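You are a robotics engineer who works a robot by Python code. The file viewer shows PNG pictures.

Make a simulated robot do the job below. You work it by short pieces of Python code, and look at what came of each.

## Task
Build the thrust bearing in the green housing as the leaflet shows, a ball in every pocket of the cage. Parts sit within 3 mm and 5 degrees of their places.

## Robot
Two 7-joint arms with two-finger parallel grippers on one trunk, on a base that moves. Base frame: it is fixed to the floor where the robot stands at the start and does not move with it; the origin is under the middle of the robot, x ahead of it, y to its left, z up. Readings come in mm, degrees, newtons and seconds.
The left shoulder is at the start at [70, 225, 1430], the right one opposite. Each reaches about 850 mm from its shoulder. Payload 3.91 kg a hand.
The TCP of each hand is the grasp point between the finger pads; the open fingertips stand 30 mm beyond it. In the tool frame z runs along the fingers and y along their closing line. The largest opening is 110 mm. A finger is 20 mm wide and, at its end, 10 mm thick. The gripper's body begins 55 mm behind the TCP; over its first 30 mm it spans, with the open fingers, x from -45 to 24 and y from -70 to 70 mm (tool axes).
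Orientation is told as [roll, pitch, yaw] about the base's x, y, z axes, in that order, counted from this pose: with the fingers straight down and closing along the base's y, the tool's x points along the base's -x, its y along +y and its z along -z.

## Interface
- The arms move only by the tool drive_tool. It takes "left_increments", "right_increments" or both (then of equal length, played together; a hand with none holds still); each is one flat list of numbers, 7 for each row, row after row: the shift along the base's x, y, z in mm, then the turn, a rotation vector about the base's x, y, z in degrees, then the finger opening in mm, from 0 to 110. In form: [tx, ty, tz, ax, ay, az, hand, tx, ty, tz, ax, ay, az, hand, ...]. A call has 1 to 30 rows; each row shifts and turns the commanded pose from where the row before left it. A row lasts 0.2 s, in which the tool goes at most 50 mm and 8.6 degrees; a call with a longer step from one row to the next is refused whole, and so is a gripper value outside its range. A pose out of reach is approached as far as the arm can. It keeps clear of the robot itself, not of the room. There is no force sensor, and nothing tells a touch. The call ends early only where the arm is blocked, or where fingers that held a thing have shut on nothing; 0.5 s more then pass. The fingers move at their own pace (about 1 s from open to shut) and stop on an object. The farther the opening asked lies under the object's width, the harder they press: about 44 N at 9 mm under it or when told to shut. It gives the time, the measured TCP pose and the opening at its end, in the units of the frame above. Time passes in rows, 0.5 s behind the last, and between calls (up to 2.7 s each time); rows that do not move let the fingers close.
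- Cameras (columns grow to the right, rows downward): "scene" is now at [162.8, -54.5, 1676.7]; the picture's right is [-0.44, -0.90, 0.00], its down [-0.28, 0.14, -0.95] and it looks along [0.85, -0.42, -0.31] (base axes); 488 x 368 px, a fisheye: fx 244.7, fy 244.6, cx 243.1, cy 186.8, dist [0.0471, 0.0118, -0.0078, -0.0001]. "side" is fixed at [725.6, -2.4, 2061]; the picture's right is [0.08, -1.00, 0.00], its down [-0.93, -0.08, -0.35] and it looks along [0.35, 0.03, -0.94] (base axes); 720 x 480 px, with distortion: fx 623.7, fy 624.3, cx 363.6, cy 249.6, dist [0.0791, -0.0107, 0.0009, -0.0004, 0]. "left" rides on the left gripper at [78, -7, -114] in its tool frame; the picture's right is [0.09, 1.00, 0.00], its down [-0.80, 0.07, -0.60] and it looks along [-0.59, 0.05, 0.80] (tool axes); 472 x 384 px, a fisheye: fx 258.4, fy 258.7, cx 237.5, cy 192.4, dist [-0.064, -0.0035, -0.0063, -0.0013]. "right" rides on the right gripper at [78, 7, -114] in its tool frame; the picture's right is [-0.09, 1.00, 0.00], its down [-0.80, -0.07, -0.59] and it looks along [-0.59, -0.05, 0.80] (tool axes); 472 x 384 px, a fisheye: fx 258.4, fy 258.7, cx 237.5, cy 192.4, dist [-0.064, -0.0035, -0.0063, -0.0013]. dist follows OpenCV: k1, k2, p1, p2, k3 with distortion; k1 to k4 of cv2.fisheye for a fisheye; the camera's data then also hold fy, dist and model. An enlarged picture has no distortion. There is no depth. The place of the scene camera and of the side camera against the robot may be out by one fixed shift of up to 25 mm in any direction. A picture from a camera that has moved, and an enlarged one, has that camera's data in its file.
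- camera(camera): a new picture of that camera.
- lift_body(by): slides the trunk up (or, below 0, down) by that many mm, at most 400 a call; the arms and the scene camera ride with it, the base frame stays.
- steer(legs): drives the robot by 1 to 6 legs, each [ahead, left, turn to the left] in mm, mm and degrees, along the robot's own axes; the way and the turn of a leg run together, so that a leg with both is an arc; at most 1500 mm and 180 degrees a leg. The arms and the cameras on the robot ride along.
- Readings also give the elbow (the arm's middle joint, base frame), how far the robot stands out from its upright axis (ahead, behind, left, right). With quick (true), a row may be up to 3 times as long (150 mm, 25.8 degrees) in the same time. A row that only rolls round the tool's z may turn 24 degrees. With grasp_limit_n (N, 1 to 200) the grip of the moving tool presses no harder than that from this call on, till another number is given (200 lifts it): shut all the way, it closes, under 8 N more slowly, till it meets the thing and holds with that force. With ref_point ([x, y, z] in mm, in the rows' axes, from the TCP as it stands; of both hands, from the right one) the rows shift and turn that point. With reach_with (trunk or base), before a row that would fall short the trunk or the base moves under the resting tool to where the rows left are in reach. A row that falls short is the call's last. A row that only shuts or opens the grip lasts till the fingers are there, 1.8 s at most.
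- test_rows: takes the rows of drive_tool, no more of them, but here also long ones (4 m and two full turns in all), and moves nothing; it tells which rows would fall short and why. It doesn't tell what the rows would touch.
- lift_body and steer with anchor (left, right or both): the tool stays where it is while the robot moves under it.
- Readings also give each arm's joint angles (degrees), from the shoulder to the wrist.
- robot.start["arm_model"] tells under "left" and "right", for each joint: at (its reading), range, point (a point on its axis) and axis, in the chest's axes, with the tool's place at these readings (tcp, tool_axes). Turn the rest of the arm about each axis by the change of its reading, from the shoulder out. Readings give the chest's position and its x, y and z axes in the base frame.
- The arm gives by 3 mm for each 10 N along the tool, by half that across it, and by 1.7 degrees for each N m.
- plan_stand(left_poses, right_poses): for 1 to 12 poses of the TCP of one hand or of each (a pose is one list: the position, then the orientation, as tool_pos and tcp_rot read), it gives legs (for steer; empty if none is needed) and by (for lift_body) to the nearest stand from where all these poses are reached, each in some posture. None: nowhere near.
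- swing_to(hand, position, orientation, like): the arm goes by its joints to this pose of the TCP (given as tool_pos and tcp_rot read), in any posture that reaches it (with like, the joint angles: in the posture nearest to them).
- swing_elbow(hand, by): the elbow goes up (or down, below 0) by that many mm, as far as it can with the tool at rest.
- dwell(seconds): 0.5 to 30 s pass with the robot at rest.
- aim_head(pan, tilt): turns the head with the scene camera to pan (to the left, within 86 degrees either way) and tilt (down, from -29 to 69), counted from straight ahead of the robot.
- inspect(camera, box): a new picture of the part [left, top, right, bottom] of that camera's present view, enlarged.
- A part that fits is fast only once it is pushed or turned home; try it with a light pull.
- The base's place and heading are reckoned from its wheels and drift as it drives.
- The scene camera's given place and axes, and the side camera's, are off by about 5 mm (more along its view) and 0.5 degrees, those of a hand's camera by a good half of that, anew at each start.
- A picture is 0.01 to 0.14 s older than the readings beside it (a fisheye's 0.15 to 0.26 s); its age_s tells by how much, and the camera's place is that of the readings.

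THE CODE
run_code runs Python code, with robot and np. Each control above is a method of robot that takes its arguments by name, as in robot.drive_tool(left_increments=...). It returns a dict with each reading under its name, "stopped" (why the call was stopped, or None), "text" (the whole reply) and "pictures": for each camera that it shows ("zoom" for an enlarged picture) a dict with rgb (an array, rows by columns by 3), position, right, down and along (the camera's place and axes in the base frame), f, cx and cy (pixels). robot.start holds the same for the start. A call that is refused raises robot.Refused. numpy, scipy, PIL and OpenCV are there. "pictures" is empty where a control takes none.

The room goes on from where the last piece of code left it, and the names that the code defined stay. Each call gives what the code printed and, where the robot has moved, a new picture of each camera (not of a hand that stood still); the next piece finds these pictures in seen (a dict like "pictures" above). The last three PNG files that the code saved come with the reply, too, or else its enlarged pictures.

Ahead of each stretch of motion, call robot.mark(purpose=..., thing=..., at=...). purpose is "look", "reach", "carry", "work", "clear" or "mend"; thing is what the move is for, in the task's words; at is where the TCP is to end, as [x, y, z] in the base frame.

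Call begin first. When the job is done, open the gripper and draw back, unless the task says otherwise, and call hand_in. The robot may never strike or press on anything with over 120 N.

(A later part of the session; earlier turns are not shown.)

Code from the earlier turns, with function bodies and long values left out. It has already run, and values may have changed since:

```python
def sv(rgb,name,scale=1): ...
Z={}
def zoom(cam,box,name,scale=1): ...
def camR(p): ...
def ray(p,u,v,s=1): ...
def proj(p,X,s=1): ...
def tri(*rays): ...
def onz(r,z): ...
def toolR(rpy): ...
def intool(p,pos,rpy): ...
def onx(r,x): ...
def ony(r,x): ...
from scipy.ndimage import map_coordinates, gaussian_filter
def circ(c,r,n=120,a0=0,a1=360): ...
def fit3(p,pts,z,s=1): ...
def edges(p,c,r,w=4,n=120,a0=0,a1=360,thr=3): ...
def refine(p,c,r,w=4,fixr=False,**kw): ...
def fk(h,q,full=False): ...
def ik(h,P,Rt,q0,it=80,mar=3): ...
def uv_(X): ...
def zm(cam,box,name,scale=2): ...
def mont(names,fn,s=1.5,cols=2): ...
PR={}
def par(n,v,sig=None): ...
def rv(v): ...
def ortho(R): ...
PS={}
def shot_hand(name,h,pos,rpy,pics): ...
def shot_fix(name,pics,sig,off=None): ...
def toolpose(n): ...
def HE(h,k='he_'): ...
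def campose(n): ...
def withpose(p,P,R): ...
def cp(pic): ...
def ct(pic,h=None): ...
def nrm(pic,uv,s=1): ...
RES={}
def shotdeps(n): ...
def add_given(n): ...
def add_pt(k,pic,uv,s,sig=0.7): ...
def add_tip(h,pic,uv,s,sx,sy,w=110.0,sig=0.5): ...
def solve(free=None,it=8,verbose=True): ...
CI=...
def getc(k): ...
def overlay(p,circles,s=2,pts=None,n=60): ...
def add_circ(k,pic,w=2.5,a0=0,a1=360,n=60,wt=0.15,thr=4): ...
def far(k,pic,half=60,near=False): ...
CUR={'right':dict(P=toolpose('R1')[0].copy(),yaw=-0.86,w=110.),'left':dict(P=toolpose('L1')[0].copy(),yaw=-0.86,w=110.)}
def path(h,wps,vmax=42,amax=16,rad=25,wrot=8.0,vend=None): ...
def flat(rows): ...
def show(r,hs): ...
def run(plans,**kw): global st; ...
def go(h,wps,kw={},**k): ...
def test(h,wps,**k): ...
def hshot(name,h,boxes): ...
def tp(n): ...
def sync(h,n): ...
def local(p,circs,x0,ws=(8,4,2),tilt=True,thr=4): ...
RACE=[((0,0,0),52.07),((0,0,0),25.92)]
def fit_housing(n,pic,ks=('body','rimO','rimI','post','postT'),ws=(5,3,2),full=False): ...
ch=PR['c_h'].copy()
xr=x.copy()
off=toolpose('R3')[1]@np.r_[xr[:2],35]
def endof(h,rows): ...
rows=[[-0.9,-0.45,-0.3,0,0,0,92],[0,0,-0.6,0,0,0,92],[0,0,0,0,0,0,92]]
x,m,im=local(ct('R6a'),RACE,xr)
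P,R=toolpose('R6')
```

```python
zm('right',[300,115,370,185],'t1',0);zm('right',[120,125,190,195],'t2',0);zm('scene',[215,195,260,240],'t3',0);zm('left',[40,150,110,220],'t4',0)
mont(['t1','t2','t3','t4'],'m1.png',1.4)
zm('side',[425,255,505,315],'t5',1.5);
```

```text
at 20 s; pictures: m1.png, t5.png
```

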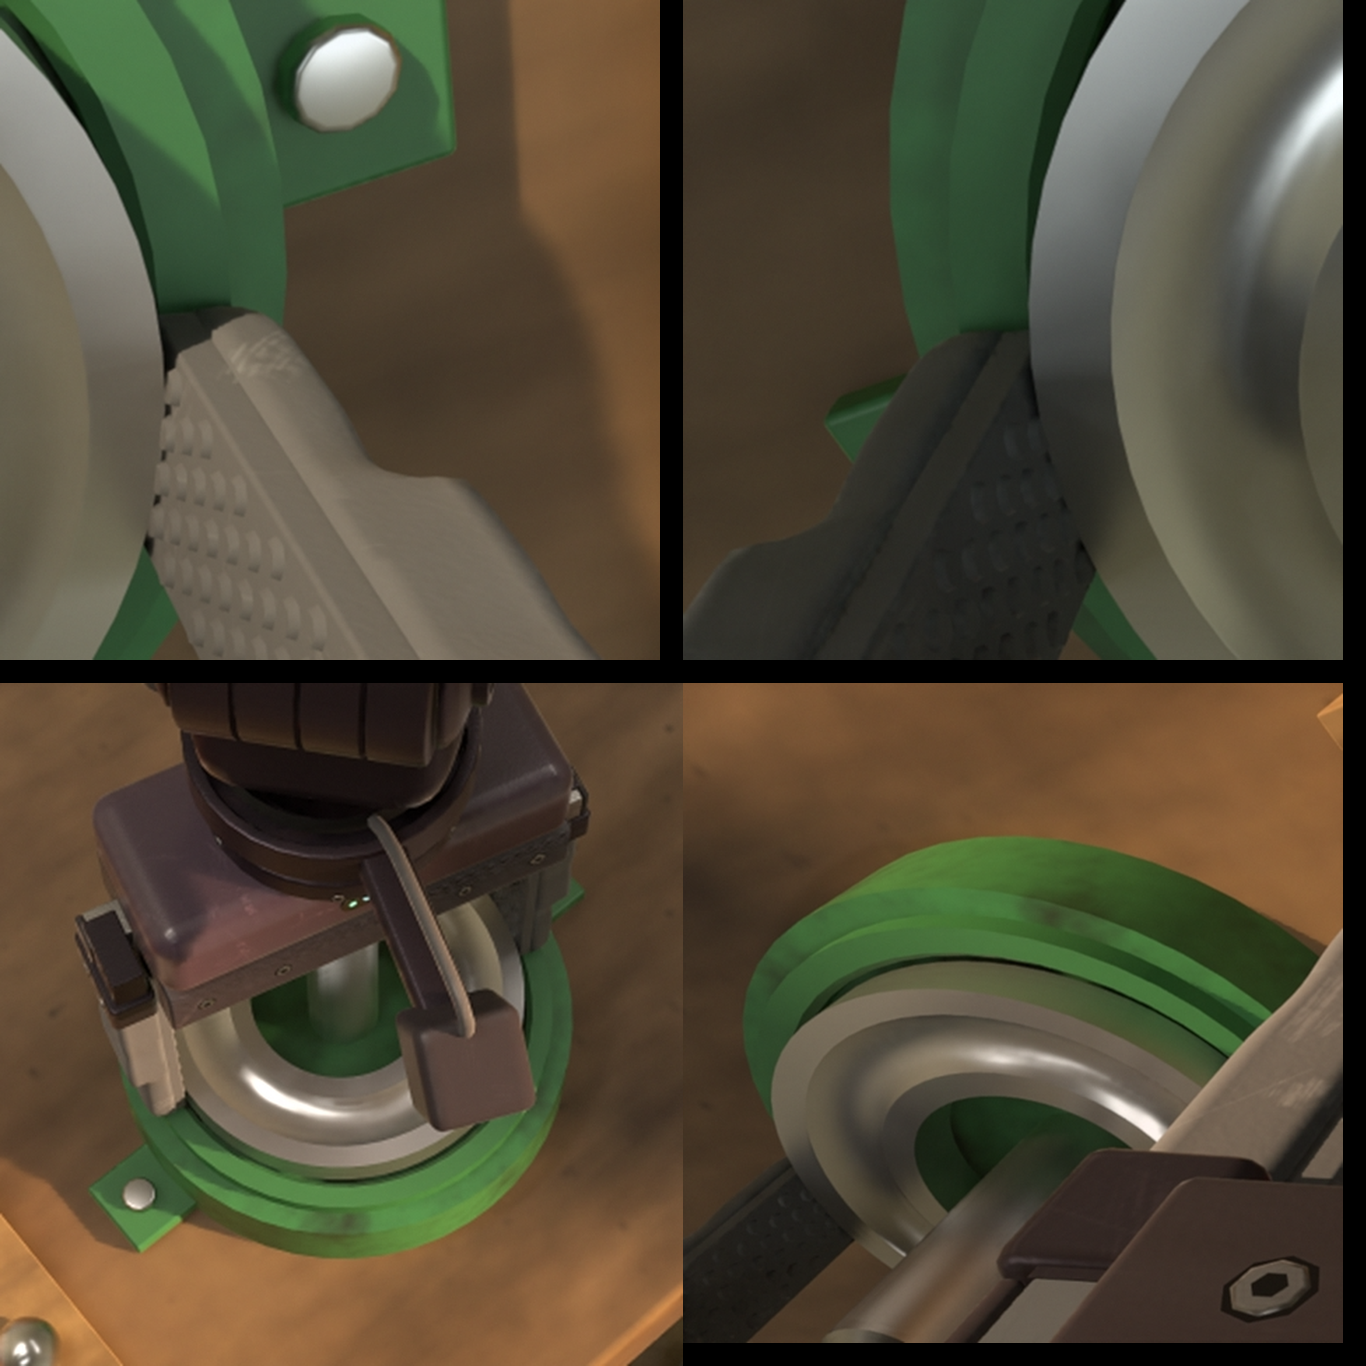

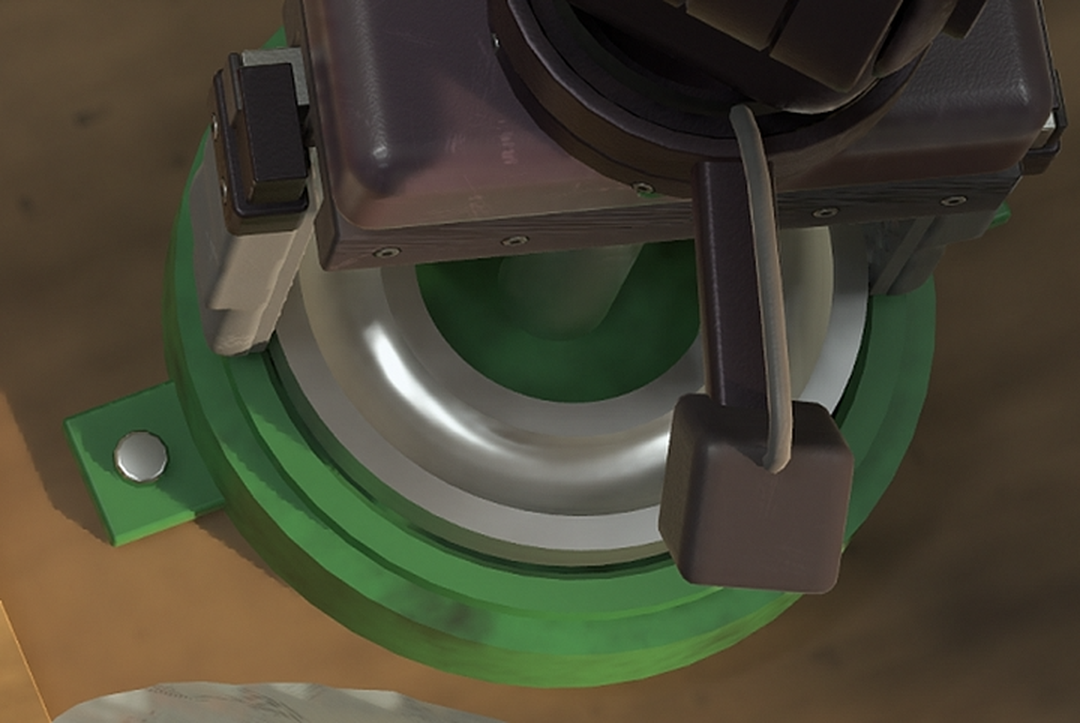

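```python
robot.mark(purpose="clear",thing="lower race",at=[*map(float,ch),930.])
rows=[[0.6,0.35,3.4,0,0,0,92],[0,0,0,0,0,0,92],[0,0,0,0,0,0,110]]
run({'right':(rows,endof('right',rows))})
hshot('R7','right',{'a':[125,45,350,245]})
fit_housing('R7','R7a',ks=('body','rimO','post','postT'))
x,m,im=local(cp('R7a'),RACE,[*ch,831,0,0,0]); print(x,m,ch,PR['z_body']+11.1); im.save('m1.png')
zm('left',[40,150,110,220],'t4',1.5);
```

```text
t 21.1 stopped None chest [744.6, -101.5, 1320.2]
right [1158.2, -206.5, 856.6] [0.0, 0.2, 10.0] w 109.9 q [76.0, 26.7, -110.2, 93.5, -64.1, -14.0, 145.1] elb [1073.5, -450.6, 1243.1] | aim [1157.12 -206.94  857.43] 9.7
R7 [1158.11 -205.8   857.21] [0.07 0.16 9.96] {'body': 0.5, 'rimO': 0.7, 'post': 0.5, 'postT': 0.6}
[1158.49 -206.61  830.88   -0.33    0.21    0.  ] 0.06787283749041606 [1157.68 -206.82] [830.67]
at 21 s; pictures: scene, right, side, m1.png, t4.png
```

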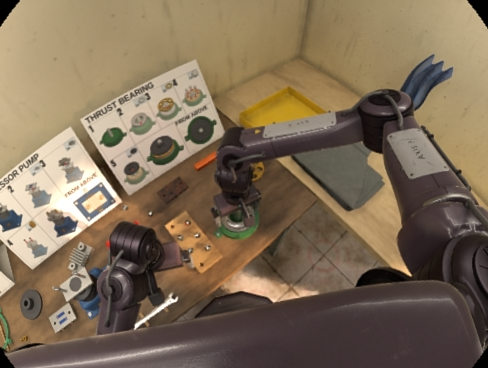

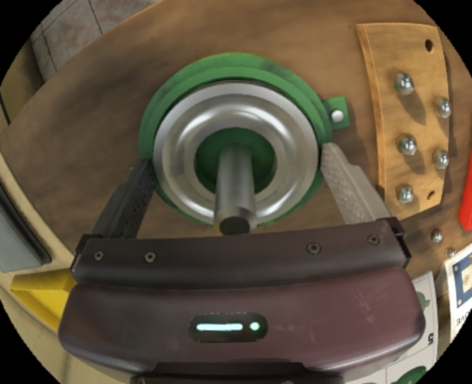

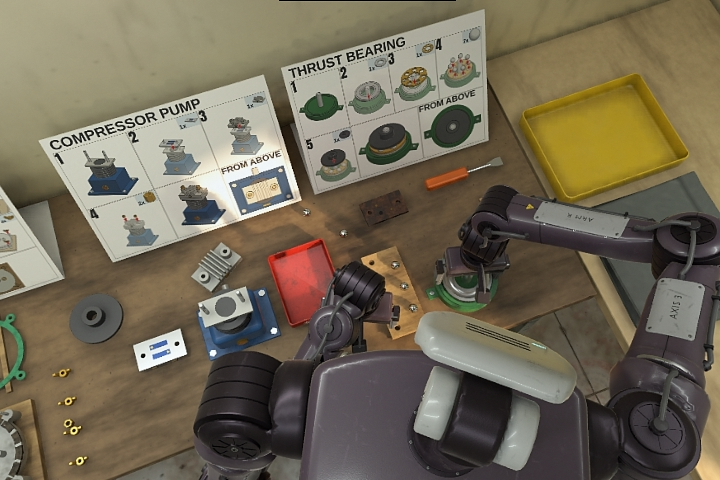

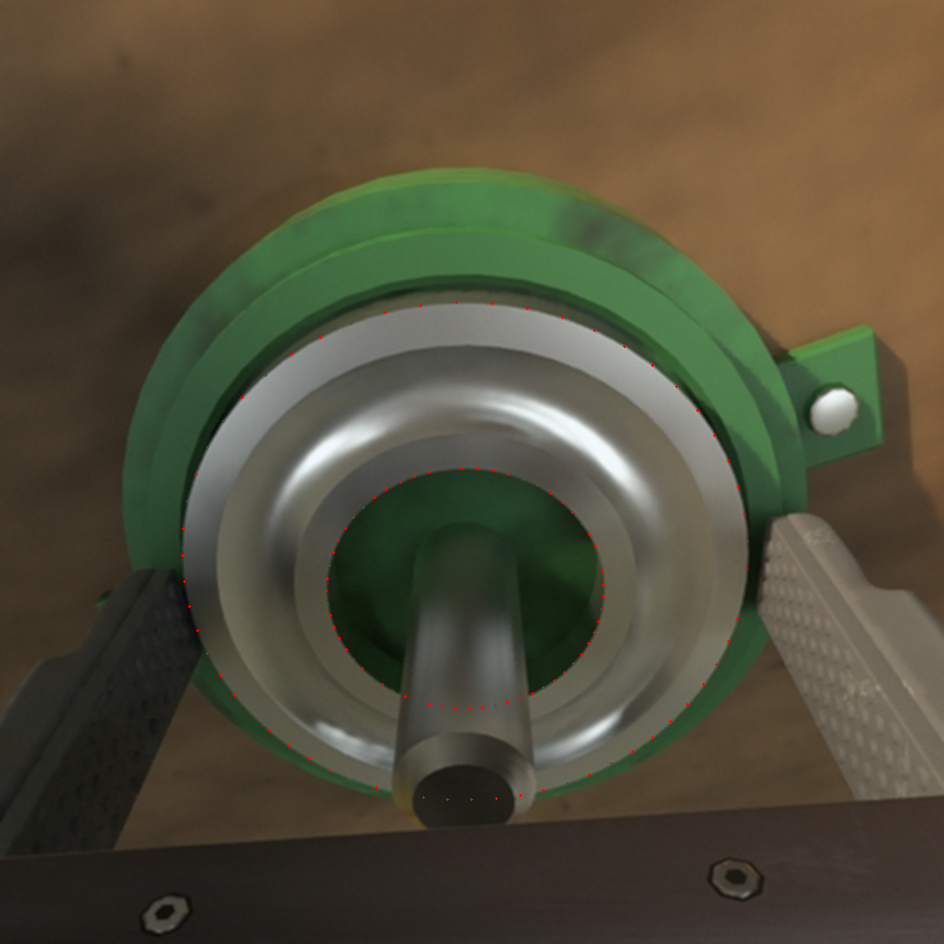

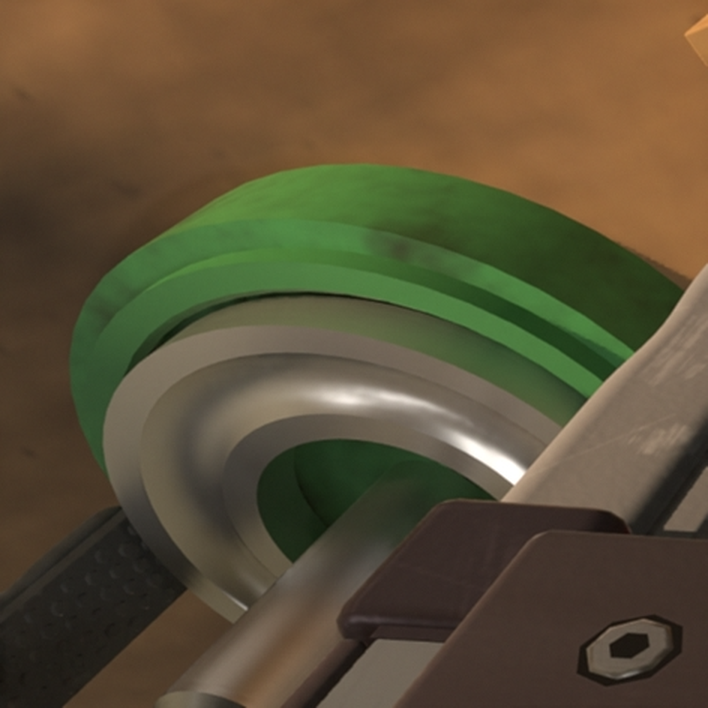

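```python
par('padd',0.7,0.7); par('padz',30,0.6)
def add_tip(h,pic,uv,s,sx,sy,w=110.0,sig=0.5):
    d=nrm(pic,uv,s)[0]; ff=Z[pic]['f']
    def f():
        P,R=HE(h); c=R.T@(np.array([sx*PR['padw'][0]/2,sy*(w/2+PR['padd'][0]),PR['padz'][0]])-P); return (c[:2]/c[2]-d[:2]/d[2])*ff/sig
    RES['t_%s_%d%d'%(pic,sx,sy)]=(f,['he_'+h,'padw','padd','padz'],False)
add_tip('right','g2',(539,261),2,1,-1);add_tip('right','g2',(593,424),2,-1,-1);add_tip('right','g3',(207,279),2,1,1);add_tip('right','g3',(189,433),2,-1,1)
add_tip('left','Lf1',(477,160),1.5,1,-1);add_tip('left','Lf1',(498,317),1.5,-1,-1);add_tip('left','Lf2',(891-708,183),1.5,1,1);add_tip('left','Lf2',(845-708,321),1.5,-1,1)
RES['touch']=(lambda:np.array([(toolpose('R6')[0][2]-30-PR['z_rim'][0])/0.15]),['s_R6','z_rim'],False)
sg=solve(it=5)
for k in('padd','padz','padw','he_right','he_left','z_table','z_rim','z_body','z_cage','z_cageB','c_cage','c_h','r_cageO','r_raceO','z_post'): print(k,PR[k],sg[k])
print(tp('R7')); sync('right','R7'); cc=PR['c_cage'].copy(); ch=PR['c_h'].copy(); zc=PR['z_cage'][0]
wps=[(*CUR['right']['P'][:2],895,10,110),(*cc,885,10,110),(*cc,zc+38,10,110)]
test('right',wps+[(*cc,zc+23,10,110)])
```

```text
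cost 345.4 step 0.001
padd [0.75] [0.22]
padz [29.63] [0.54]
padw [19.36] [0.11]
he_right [ 3.83  0.59  1.41 -0.08 -0.27  0.22] [0.34 0.15 0.26 0.04 0.05 0.05]
he_left [ 0.52 -0.73  0.22  0.08 -0.06  0.01] [0.38 0.24 0.34 0.07 0.09 0.05]
z_table [799.52] [0.38]
z_rim [826.93] [0.26]
z_body [821.59] [0.29]
z_cage [814.61] [0.34]
z_cageB [807.62] [0.37]
c_cage [1321.16 -290.51] [0.46 0.24]
c_h [1156.5  -206.69] [0.36 0.18]
r_cageO [52.96] [0.07]
r_raceO [52.06] [0.07]
z_post [887.7] [0.28]
(array([1158.02, -205.54,  856.94]), array([0.04, 0.18, 9.96]))
10 rows: every row is in reach
at 21 s; pictures: scene, side
```

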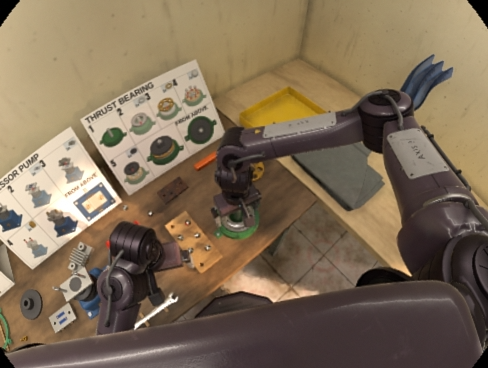

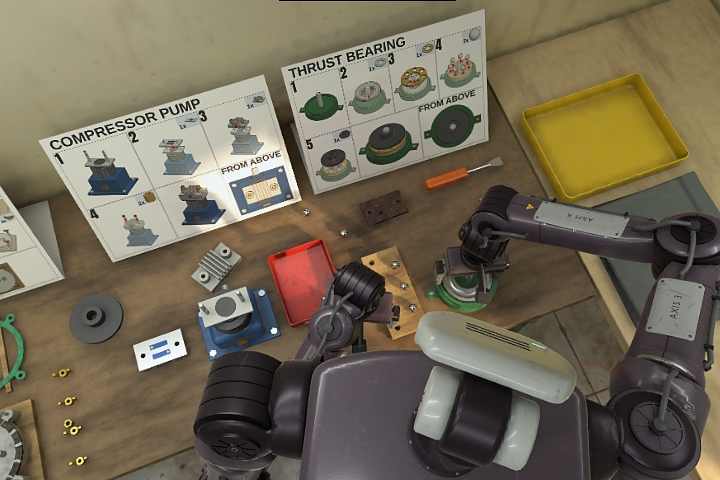

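```python
robot.mark(purpose="reach",thing="cage",at=[*map(float,cc),float(zc+23.5)])
go('right',wps,rad=[30,25])
hshot('R8','right',{'a':[140,60,335,230]})
KC=['cageO','cageI']+['pk%d'%i for i in range(7)]
fit_housing('R8','R8a',ks=KC,ws=(7,4,2),full=True); print(PR['c_cage'],PR['z_cage'])
overlay(cp('R8a'),[getc(k) for k in KC],2).save('m1.png')
```

```text
t 23.5 stopped None chest [746.9, -102.4, 1320.5]
right [1320.4, -291.8, 851.9] [0.0, 0.3, 9.8] w 109.9 q [77.4, 17.6, -112.3, 50.8, -62.1, 6.5, 116.5] elb [1090.8, -406.2, 1247.3] | aim [1321.16 -290.51  852.61] 10.0
cost 372.5 step 0.022
R8 [1321.09 -291.45  852.02] [0.04 0.33 9.84] {'cageO': 0.4, 'cageI': 0.4, 'pk0': 0.4, 'pk1': 0.1, 'pk2': 0.1, 'pk3': 0.5, 'pk4': 0.5, 'pk5': 0.4, 'pk6': 0.4}
[1321.08 -290.7 ] [814.56]
at 23 s; pictures: scene, right, side, m1.png
```

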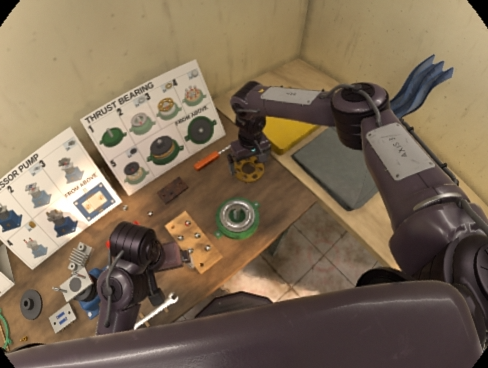

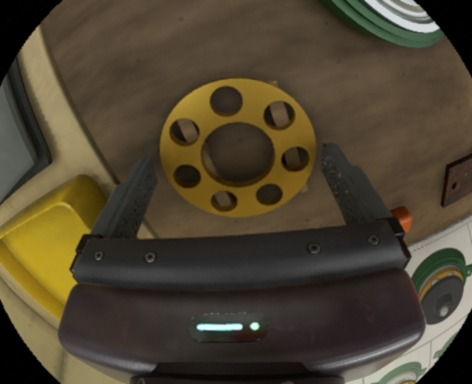

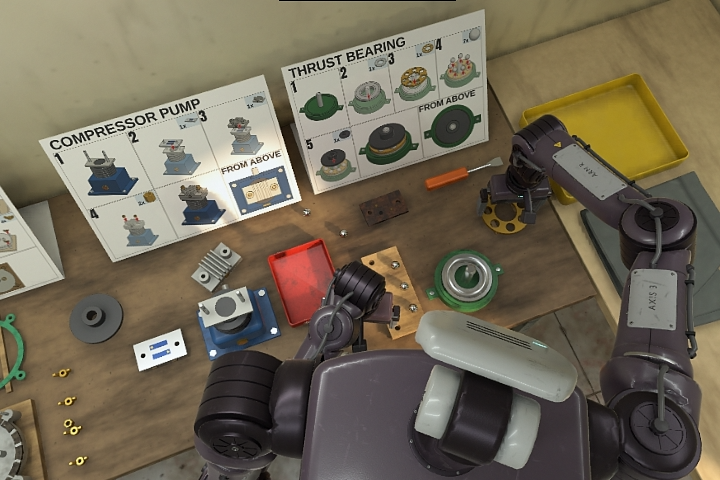

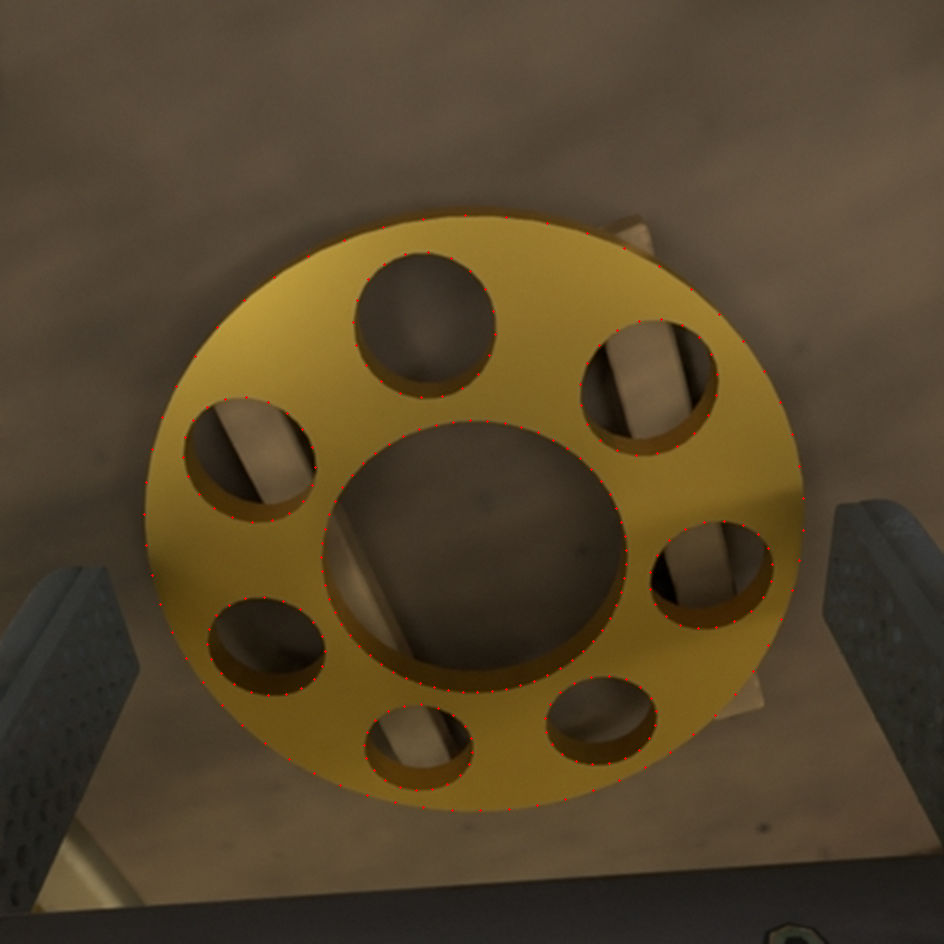

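```python
sync('right','R8')
rows=[[0.2,0.8,-4,0,-0.15,0,110],[0.1,0,-4.5,0,0,0,110],[0,0,-3.4,0,0,0,110],[0,0,-2,0,0,0,110],[0]*6+[110],[0]*6+[95],[0]*6+[95]]
run({'right':(rows,endof('right',rows))})
zm('right',[130,70,345,245],'t',0)
CAGE=[((0,0,0),52.96),((0,0,0),24.87)]+[((39*np.cos(i*2*np.pi/7),39*np.sin(i*2*np.pi/7),0),10.05) for i in range(7)]
a0=180-(PR['a_cage'][0]-9.84)
xc,m,im=local(ct('t'),CAGE,[0,0,23.5,0,0,a0]); print(xc,m); im.save('m1.png')
zm('scene',[205,186,269,250],'S3h',1.5); shot_fix('S3',['S3h'],[1.]*3+[.15]*3,'sceneoff')
zm('side',[405,235,525,320],'p6',0); PS['p6']='side'
for w in(4,2):
    for k in('body','rimO','post','postT'): add_circ(k,'S3h',w,n=90)
    solve(['s_S3'],it=3,verbose=False)
ch=PR['c_h'].copy()
for pic in('S3h','p6','R7a'): print(pic,local(cp(pic),RACE,[*ch,832.8,0,0,0])[:2],refine(cp(pic),[*ch,832.8],52.06,3)[:2],ch)
```

```text
t 26.1 stopped None chest [746.9, -102.2, 1320.5]
right [1321.0, -290.2, 837.4] [-0.1, -0.1, 9.9] w 104.4 q [75.8, 16.6, -112.6, 48.6, -60.7, 6.2, 115.8] elb [1088.6, -402.5, 1240.4] | aim [1321.39 -290.65  838.12] 9.8
[ 0.44 -0.11 23.81 -0.13  0.16 -5.21] 0.07421989215654179
S3h (array([1157.72, -206.77,  831.33,   -0.03,   -0.07,   -0.  ]), 0.09421082247058621) (array([1157.09, -206.61,  832.8 ]), np.float64(51.978018651521886)) [1156.5  -206.77]
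p6 (array([1157.55, -206.9 ,  830.97,   -0.04,    0.08,    0.01]), 0.08847279701721078) (array([1156.95, -206.62,  832.8 ]), np.float64(51.96418890480709)) [1156.5  -206.77]
R7a (array([1157.32, -206.55,  832.87,   -0.32,    0.21,    0.  ]), 0.07118168516315393) (array([1157.32, -206.64,  832.8 ]), np.float64(52.05485275755285)) [1156.5  -206.77]
at 26 s; pictures: scene, right, side, m1.png, S3h.png
```

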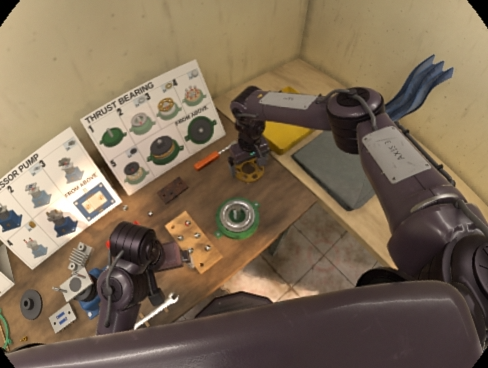

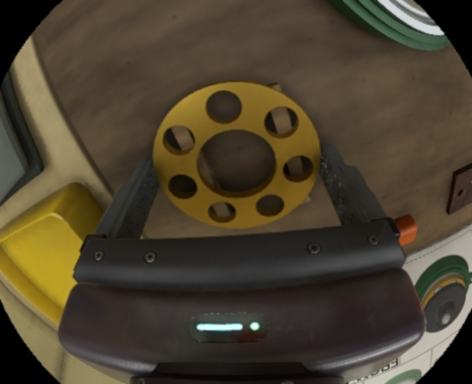

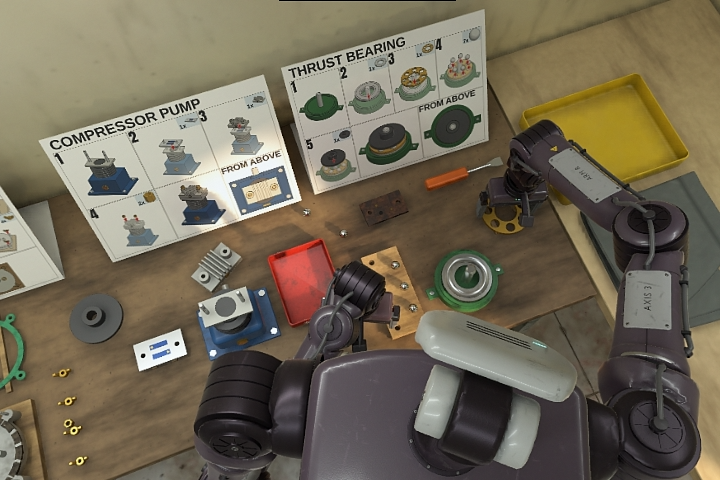

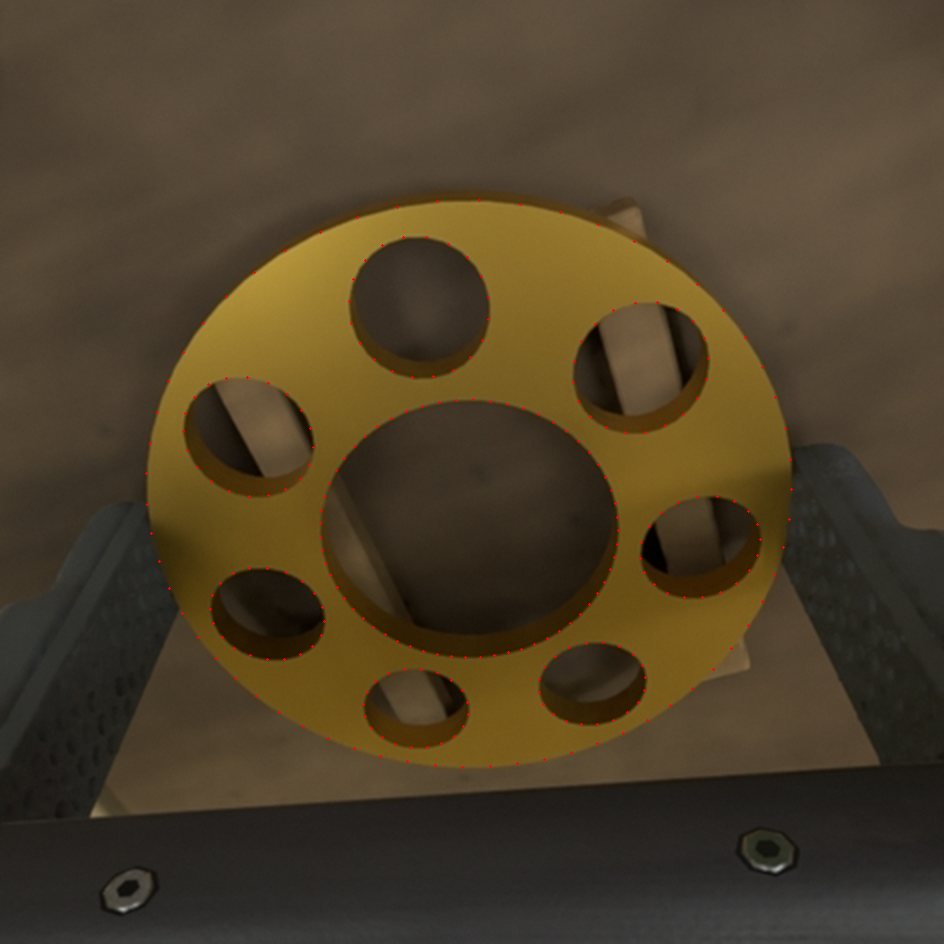

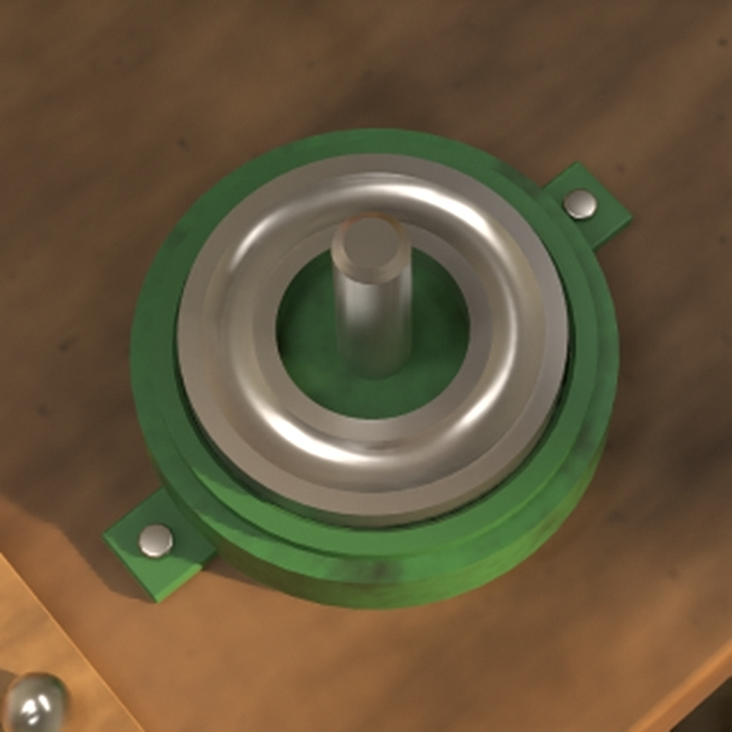

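```python
def chain(h,segs):
    keep=dict(CUR[h]); rows=[]
    for s in segs:
        if isinstance(s,tuple): r_,e=path(h,s[0],**s[1])
        else: r_=s; e=endof(h,s)
        rows+=r_; CUR[h]=e
    CUR[h]=keep; return rows,e
crc=np.array([1157.0,-206.63]); par('c_race2',crc); par('z_race2',832.7); CI['race2O']=('c_race2','z_race2','r_raceO'); CI['race2I']=('c_race2','z_race2','r_raceI')
robot.mark(purpose="carry",thing="cage onto the race",at=[1157.4,-206.5,863.5])
p0=CUR['right']['P']; y=CUR['right']['yaw']
run({'right':chain('right',[([(p0[0],p0[1],925,y,95),(1157.8,-206.5,935,y,95)],dict(rad=50,vmax=38,amax=12)),([(1157.8,-206.5,870,y,95)],dict(vmax=28,amax=9))])})
hshot('R9','right',{'a':[125,45,350,245]})
fit_housing('R9','R9a',ks=('body','rimO','post','postT'))
x,m,im=local(ct('R9a'),CAGE,xc); print(x,m)
P,R=toolpose('R9'); print('cage bottom centre',P+R@np.r_[x[:2],x[2]+7],crc)
overlay(cp('R9a'),[getc(k) for k in('body','rimO','race2O','post','postT')],2).save('m1.png')
```

```text
t 29.9 stopped None chest [746.6, -102.4, 1320.5]
right [1157.2, -205.9, 869.5] [-0.2, -0.1, 9.8] w 104.4 q [77.0, 27.7, -109.3, 95.7, -65.8, -14.2, 146.4] elb [1069.8, -454.1, 1252.1] | aim [1157.8 -206.5  870. ] 9.8
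R9 [1157.07 -207.02  870.46] [-0.15 -0.07  9.81] {'body': 0.5, 'rimO': 1.0, 'post': 0.5, 'postT': 0.4}
[ 0.43 -0.1  23.8  -0.12  0.19 -5.21] 0.08792403604871524
cage bottom centre [1156.72 -207.26  839.65] [1157.   -206.63]
at 30 s; pictures: scene, right, side, m1.png
```

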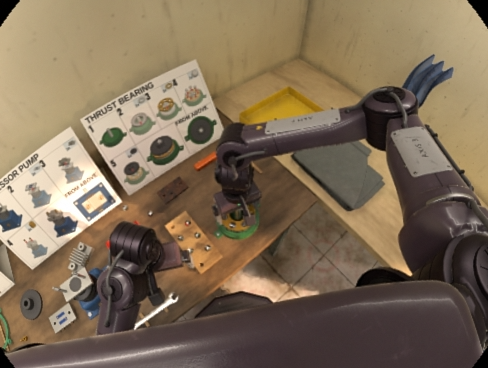

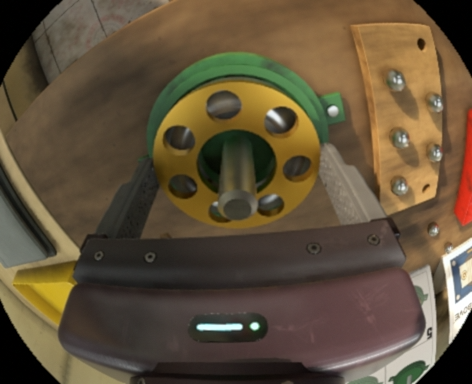

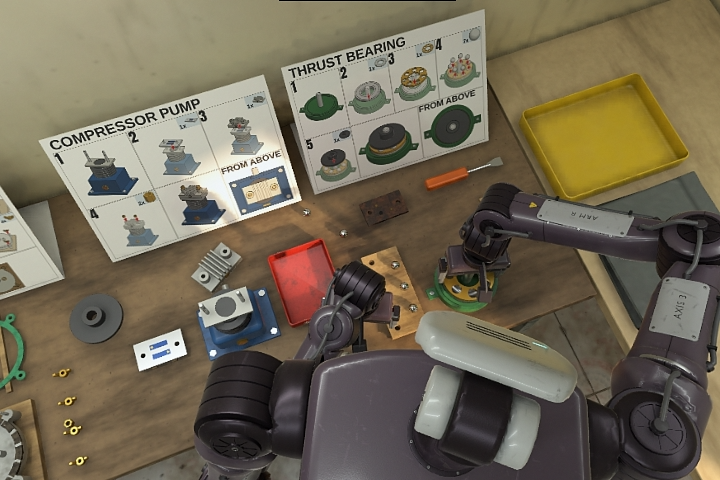

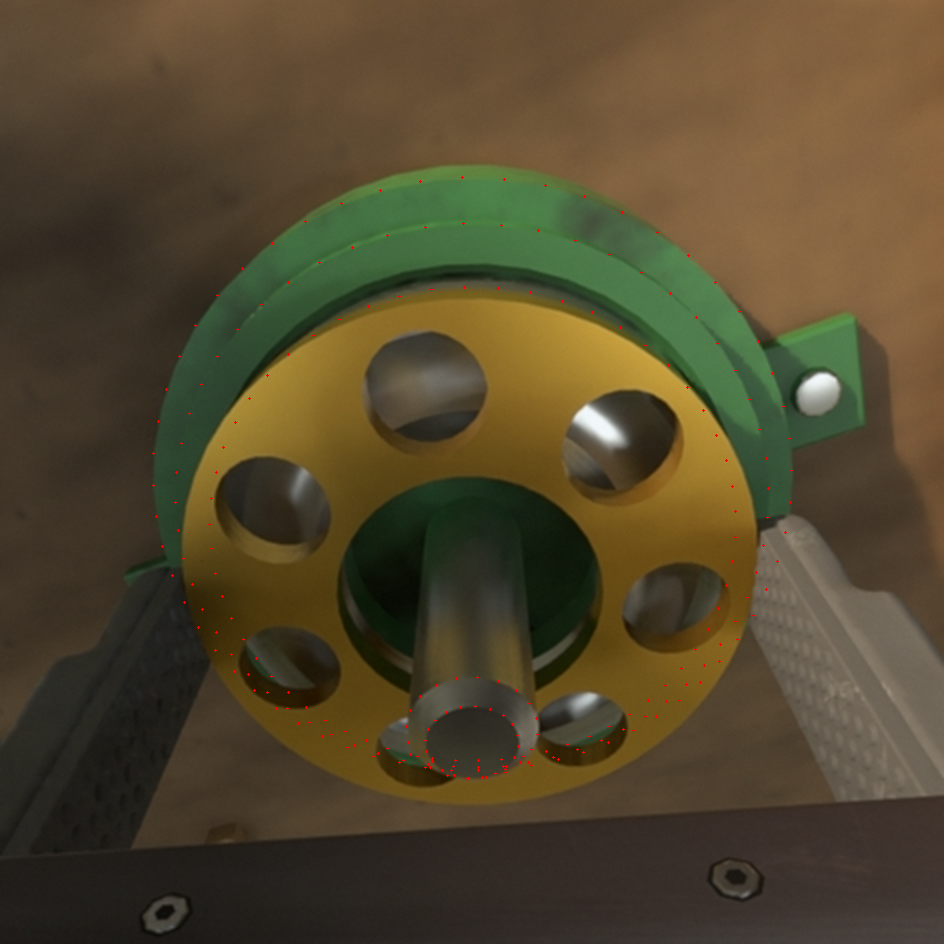

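```python
sync('right','R9')
rows=[[0.15,0.5,-2.5,0,0,0,95],[0,0,-2.5,0,0,0,95],[0,0,-1.5,0,0,0,95],[0,0,-0.8,0,0,0,95],[0]*6+[95],[0]*6+[110]]
run({'right':(rows,endof('right',rows))})
hshot('R10','right',{'a':[125,45,350,245]})
fit_housing('R10','R10a',ks=('body','rimO','post','postT'))
x,m,im=local(cp('R10a'),CAGE,[*crc,839.7,0,0,195.1]); print(x,m,crc); im.save('m1.png')
```

```text
t 31.4 stopped None chest [744.4, -101.9, 1320.0]
right [1156.7, -205.6, 864.6] [-0.2, -0.1, 9.9] w 110.1 q [76.3, 27.3, -109.6, 94.6, -65.1, -14.4, 145.6] elb [1071.5, -453.8, 1250.8] | aim [1157.22 -206.52  863.16] 9.8
R10 [1157.37 -206.45  863.41] [-0.15 -0.08  9.9 ] {'body': 0.4, 'rimO': 0.6, 'post': 0.5, 'postT': 0.4}
[1157.01 -206.8   839.71    0.26   -0.01  195.09] 0.08733960573699306 [1157.   -206.63]
at 31 s; pictures: scene, right, side, m1.png
```

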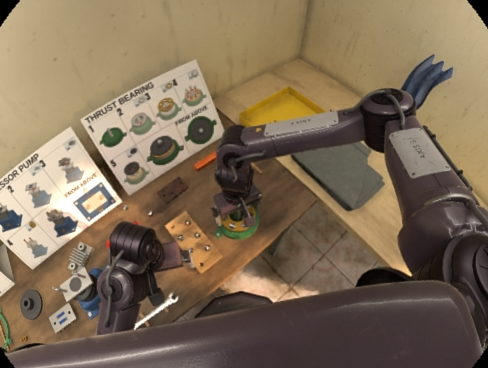

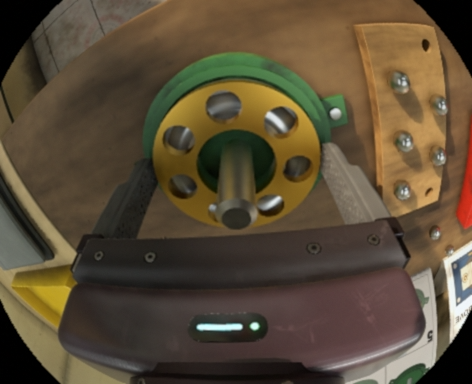

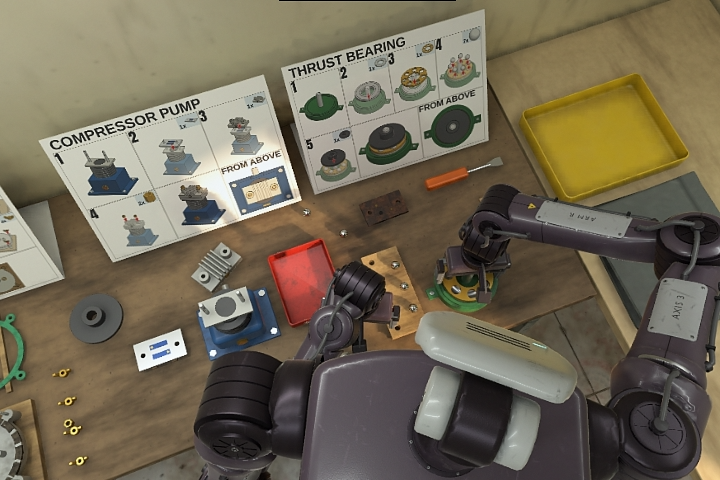

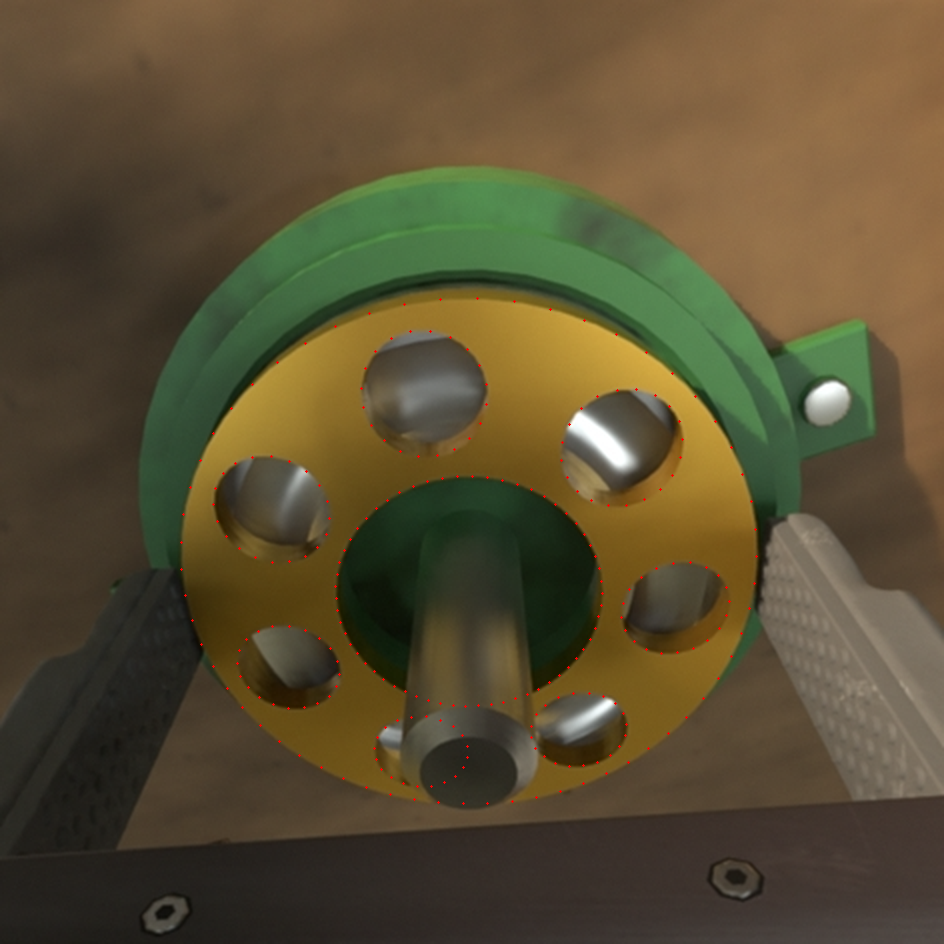

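```python
zm('right',[370,50,460,215],'R10rack',0); PS['R10rack']='R10'
sync('right','R10'); p0=CUR['right']['P']
robot.mark(purpose="clear",thing="cage",at=[1150,-470,960])
go('right',[(p0[0],p0[1],945,10,110),(1150,-470,960,10,110)],rad=22,vmax=40,amax=7,vend=12)
def sph_outline(P,c,r,n=48):
    d=c-P; L=np.linalg.norm(d); d=d/L; a=np.cross(d,[0,0,1.]); a/=np.linalg.norm(a); b=np.cross(d,a)
    t=np.linspace(0,2*np.pi,n,endpoint=False); return c-d*r*r/L+r*np.sqrt(1-(r/L)**2)*(np.outer(np.cos(t),a)+np.outer(np.sin(t),b))
def sph_edges(p,c,r,w,n=64,thr=4):
    im=gaussian_filter(p['rgb'].astype(float),(0.8,0.8,0)); uv=proj(p,sph_outline(np.array(p['position']),c,r,n)); t=np.roll(uv,-1,0)-np.roll(uv,1,0); t/=np.linalg.norm(t,axis=1)[:,None]; N=np.c_[-t[:,1],t[:,0]]
    ss=np.arange(-w,w+.01,.25); out=[]; H_,W_=im.shape[:2]
    for q,nn in zip(uv,N):
        if not(w<q[0]<W_-w-1 and w<q[1]<H_-w-1): continue
        L=q+ss[:,None]*nn; v=np.stack([map_coordinates(im[...,k],[L[:,1],L[:,0]],order=1) for k in range(3)],1)
        g=np.linalg.norm(v[4:]-v[:-4],axis=1); i=g.argmax()
        if g[i]>thr and 0<i<len(g)-1: out.append(L[i+2])
    return np.array(out)
par('r_ball',9.4)
def add_sph(k,pic,w=2.5):
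    E=sph_edges(cp(pic),PR['pt_'+k],PR['r_ball'][0],w)
    if len(E)<8: return
    d=nrm(pic,E); sn=PS[pic]; ff=Z[pic]['f']
    def f():
        P,R=campose(sn); v=PR['pt_'+k]-P; return (np.linalg.norm(np.cross(d@R.T,v),axis=1)-PR['r_ball'][0])/np.linalg.norm(v)*ff/0.5
    RES['b_%s_%s'%(k,pic)]=(f,shotdeps(sn)+['pt_'+k,'r_ball'],0.15)
BK=['b1','b2','b3','b4','b5']
for w in(3,2,2):
    for pic in('p4','s2','S1rack','L0rack','L1rack','R3rack','R10rack','R0rack','R1rack','Lf1'):
        for k in BK: add_sph(k,pic,w)
    for pic in('p2','s2','S2b','R3rack','R0rack'):
        for k in('b6','b7'): add_sph(k,pic,w)
    add_sph('b6','L0b6',w)
    sg=solve(['pt_b%d'%i for i in range(1,8)]+['r_ball'],it=4)
for i in range(1,8): print(i,PR['pt_b%d'%i],sg['pt_b%d'%i])
print(PR['r_ball'],PR['pt_rackc2'],PR['z_table'])
def ovb(p,cs,s=1.4,circles=[]): return overlay(p,circles,s,pts=np.vstack([sph_outline(np.array(p['position']),np.array(c,float),PR['r_ball'][0],14) for c in cs]))
mont([ovb(cp(p),[PR['pt_b%d'%i] for i in range(1,8)]) for p in('L1rack','R3rack','R10rack','S2b')],'m1.png',1)
```

```text
t 35.0 stopped None chest [742.8, -103.9, 1320.4]
right [1149.8, -470.2, 960.7] [0.0, -0.1, 10.0] w 110.1 q [89.4, 72.1, -107.8, 105.9, -72.2, -5.2, 112.2] elb [914.2, -607.5, 1315.2] | aim [1150. -470.  960.] 10.0
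cost 400.0 step 0.026
cost 261.2 step 0.006
cost 265.6 step 0.002
1 [1175.51  -57.13  821.48] [0.12 0.07 0.21]
2 [1134.63  -27.56  821.49] [0.11 0.06 0.18]
3 [1130.38  -78.03  821.24] [0.09 0.06 0.16]
4 [1089.45  -48.36  820.98] [0.11 0.06 0.2 ]
5 [1085.13  -98.86  821.17] [0.08 0.06 0.17]
6 [1242.73   58.71  809.62] [0.17 0.07 0.25]
7 [1286.43  143.64  809.28] [0.2  0.12 0.36]
[9.21] [1221.44  -55.73  813.76] [799.49]
at 35 s; pictures: scene, right, side, m1.png
```

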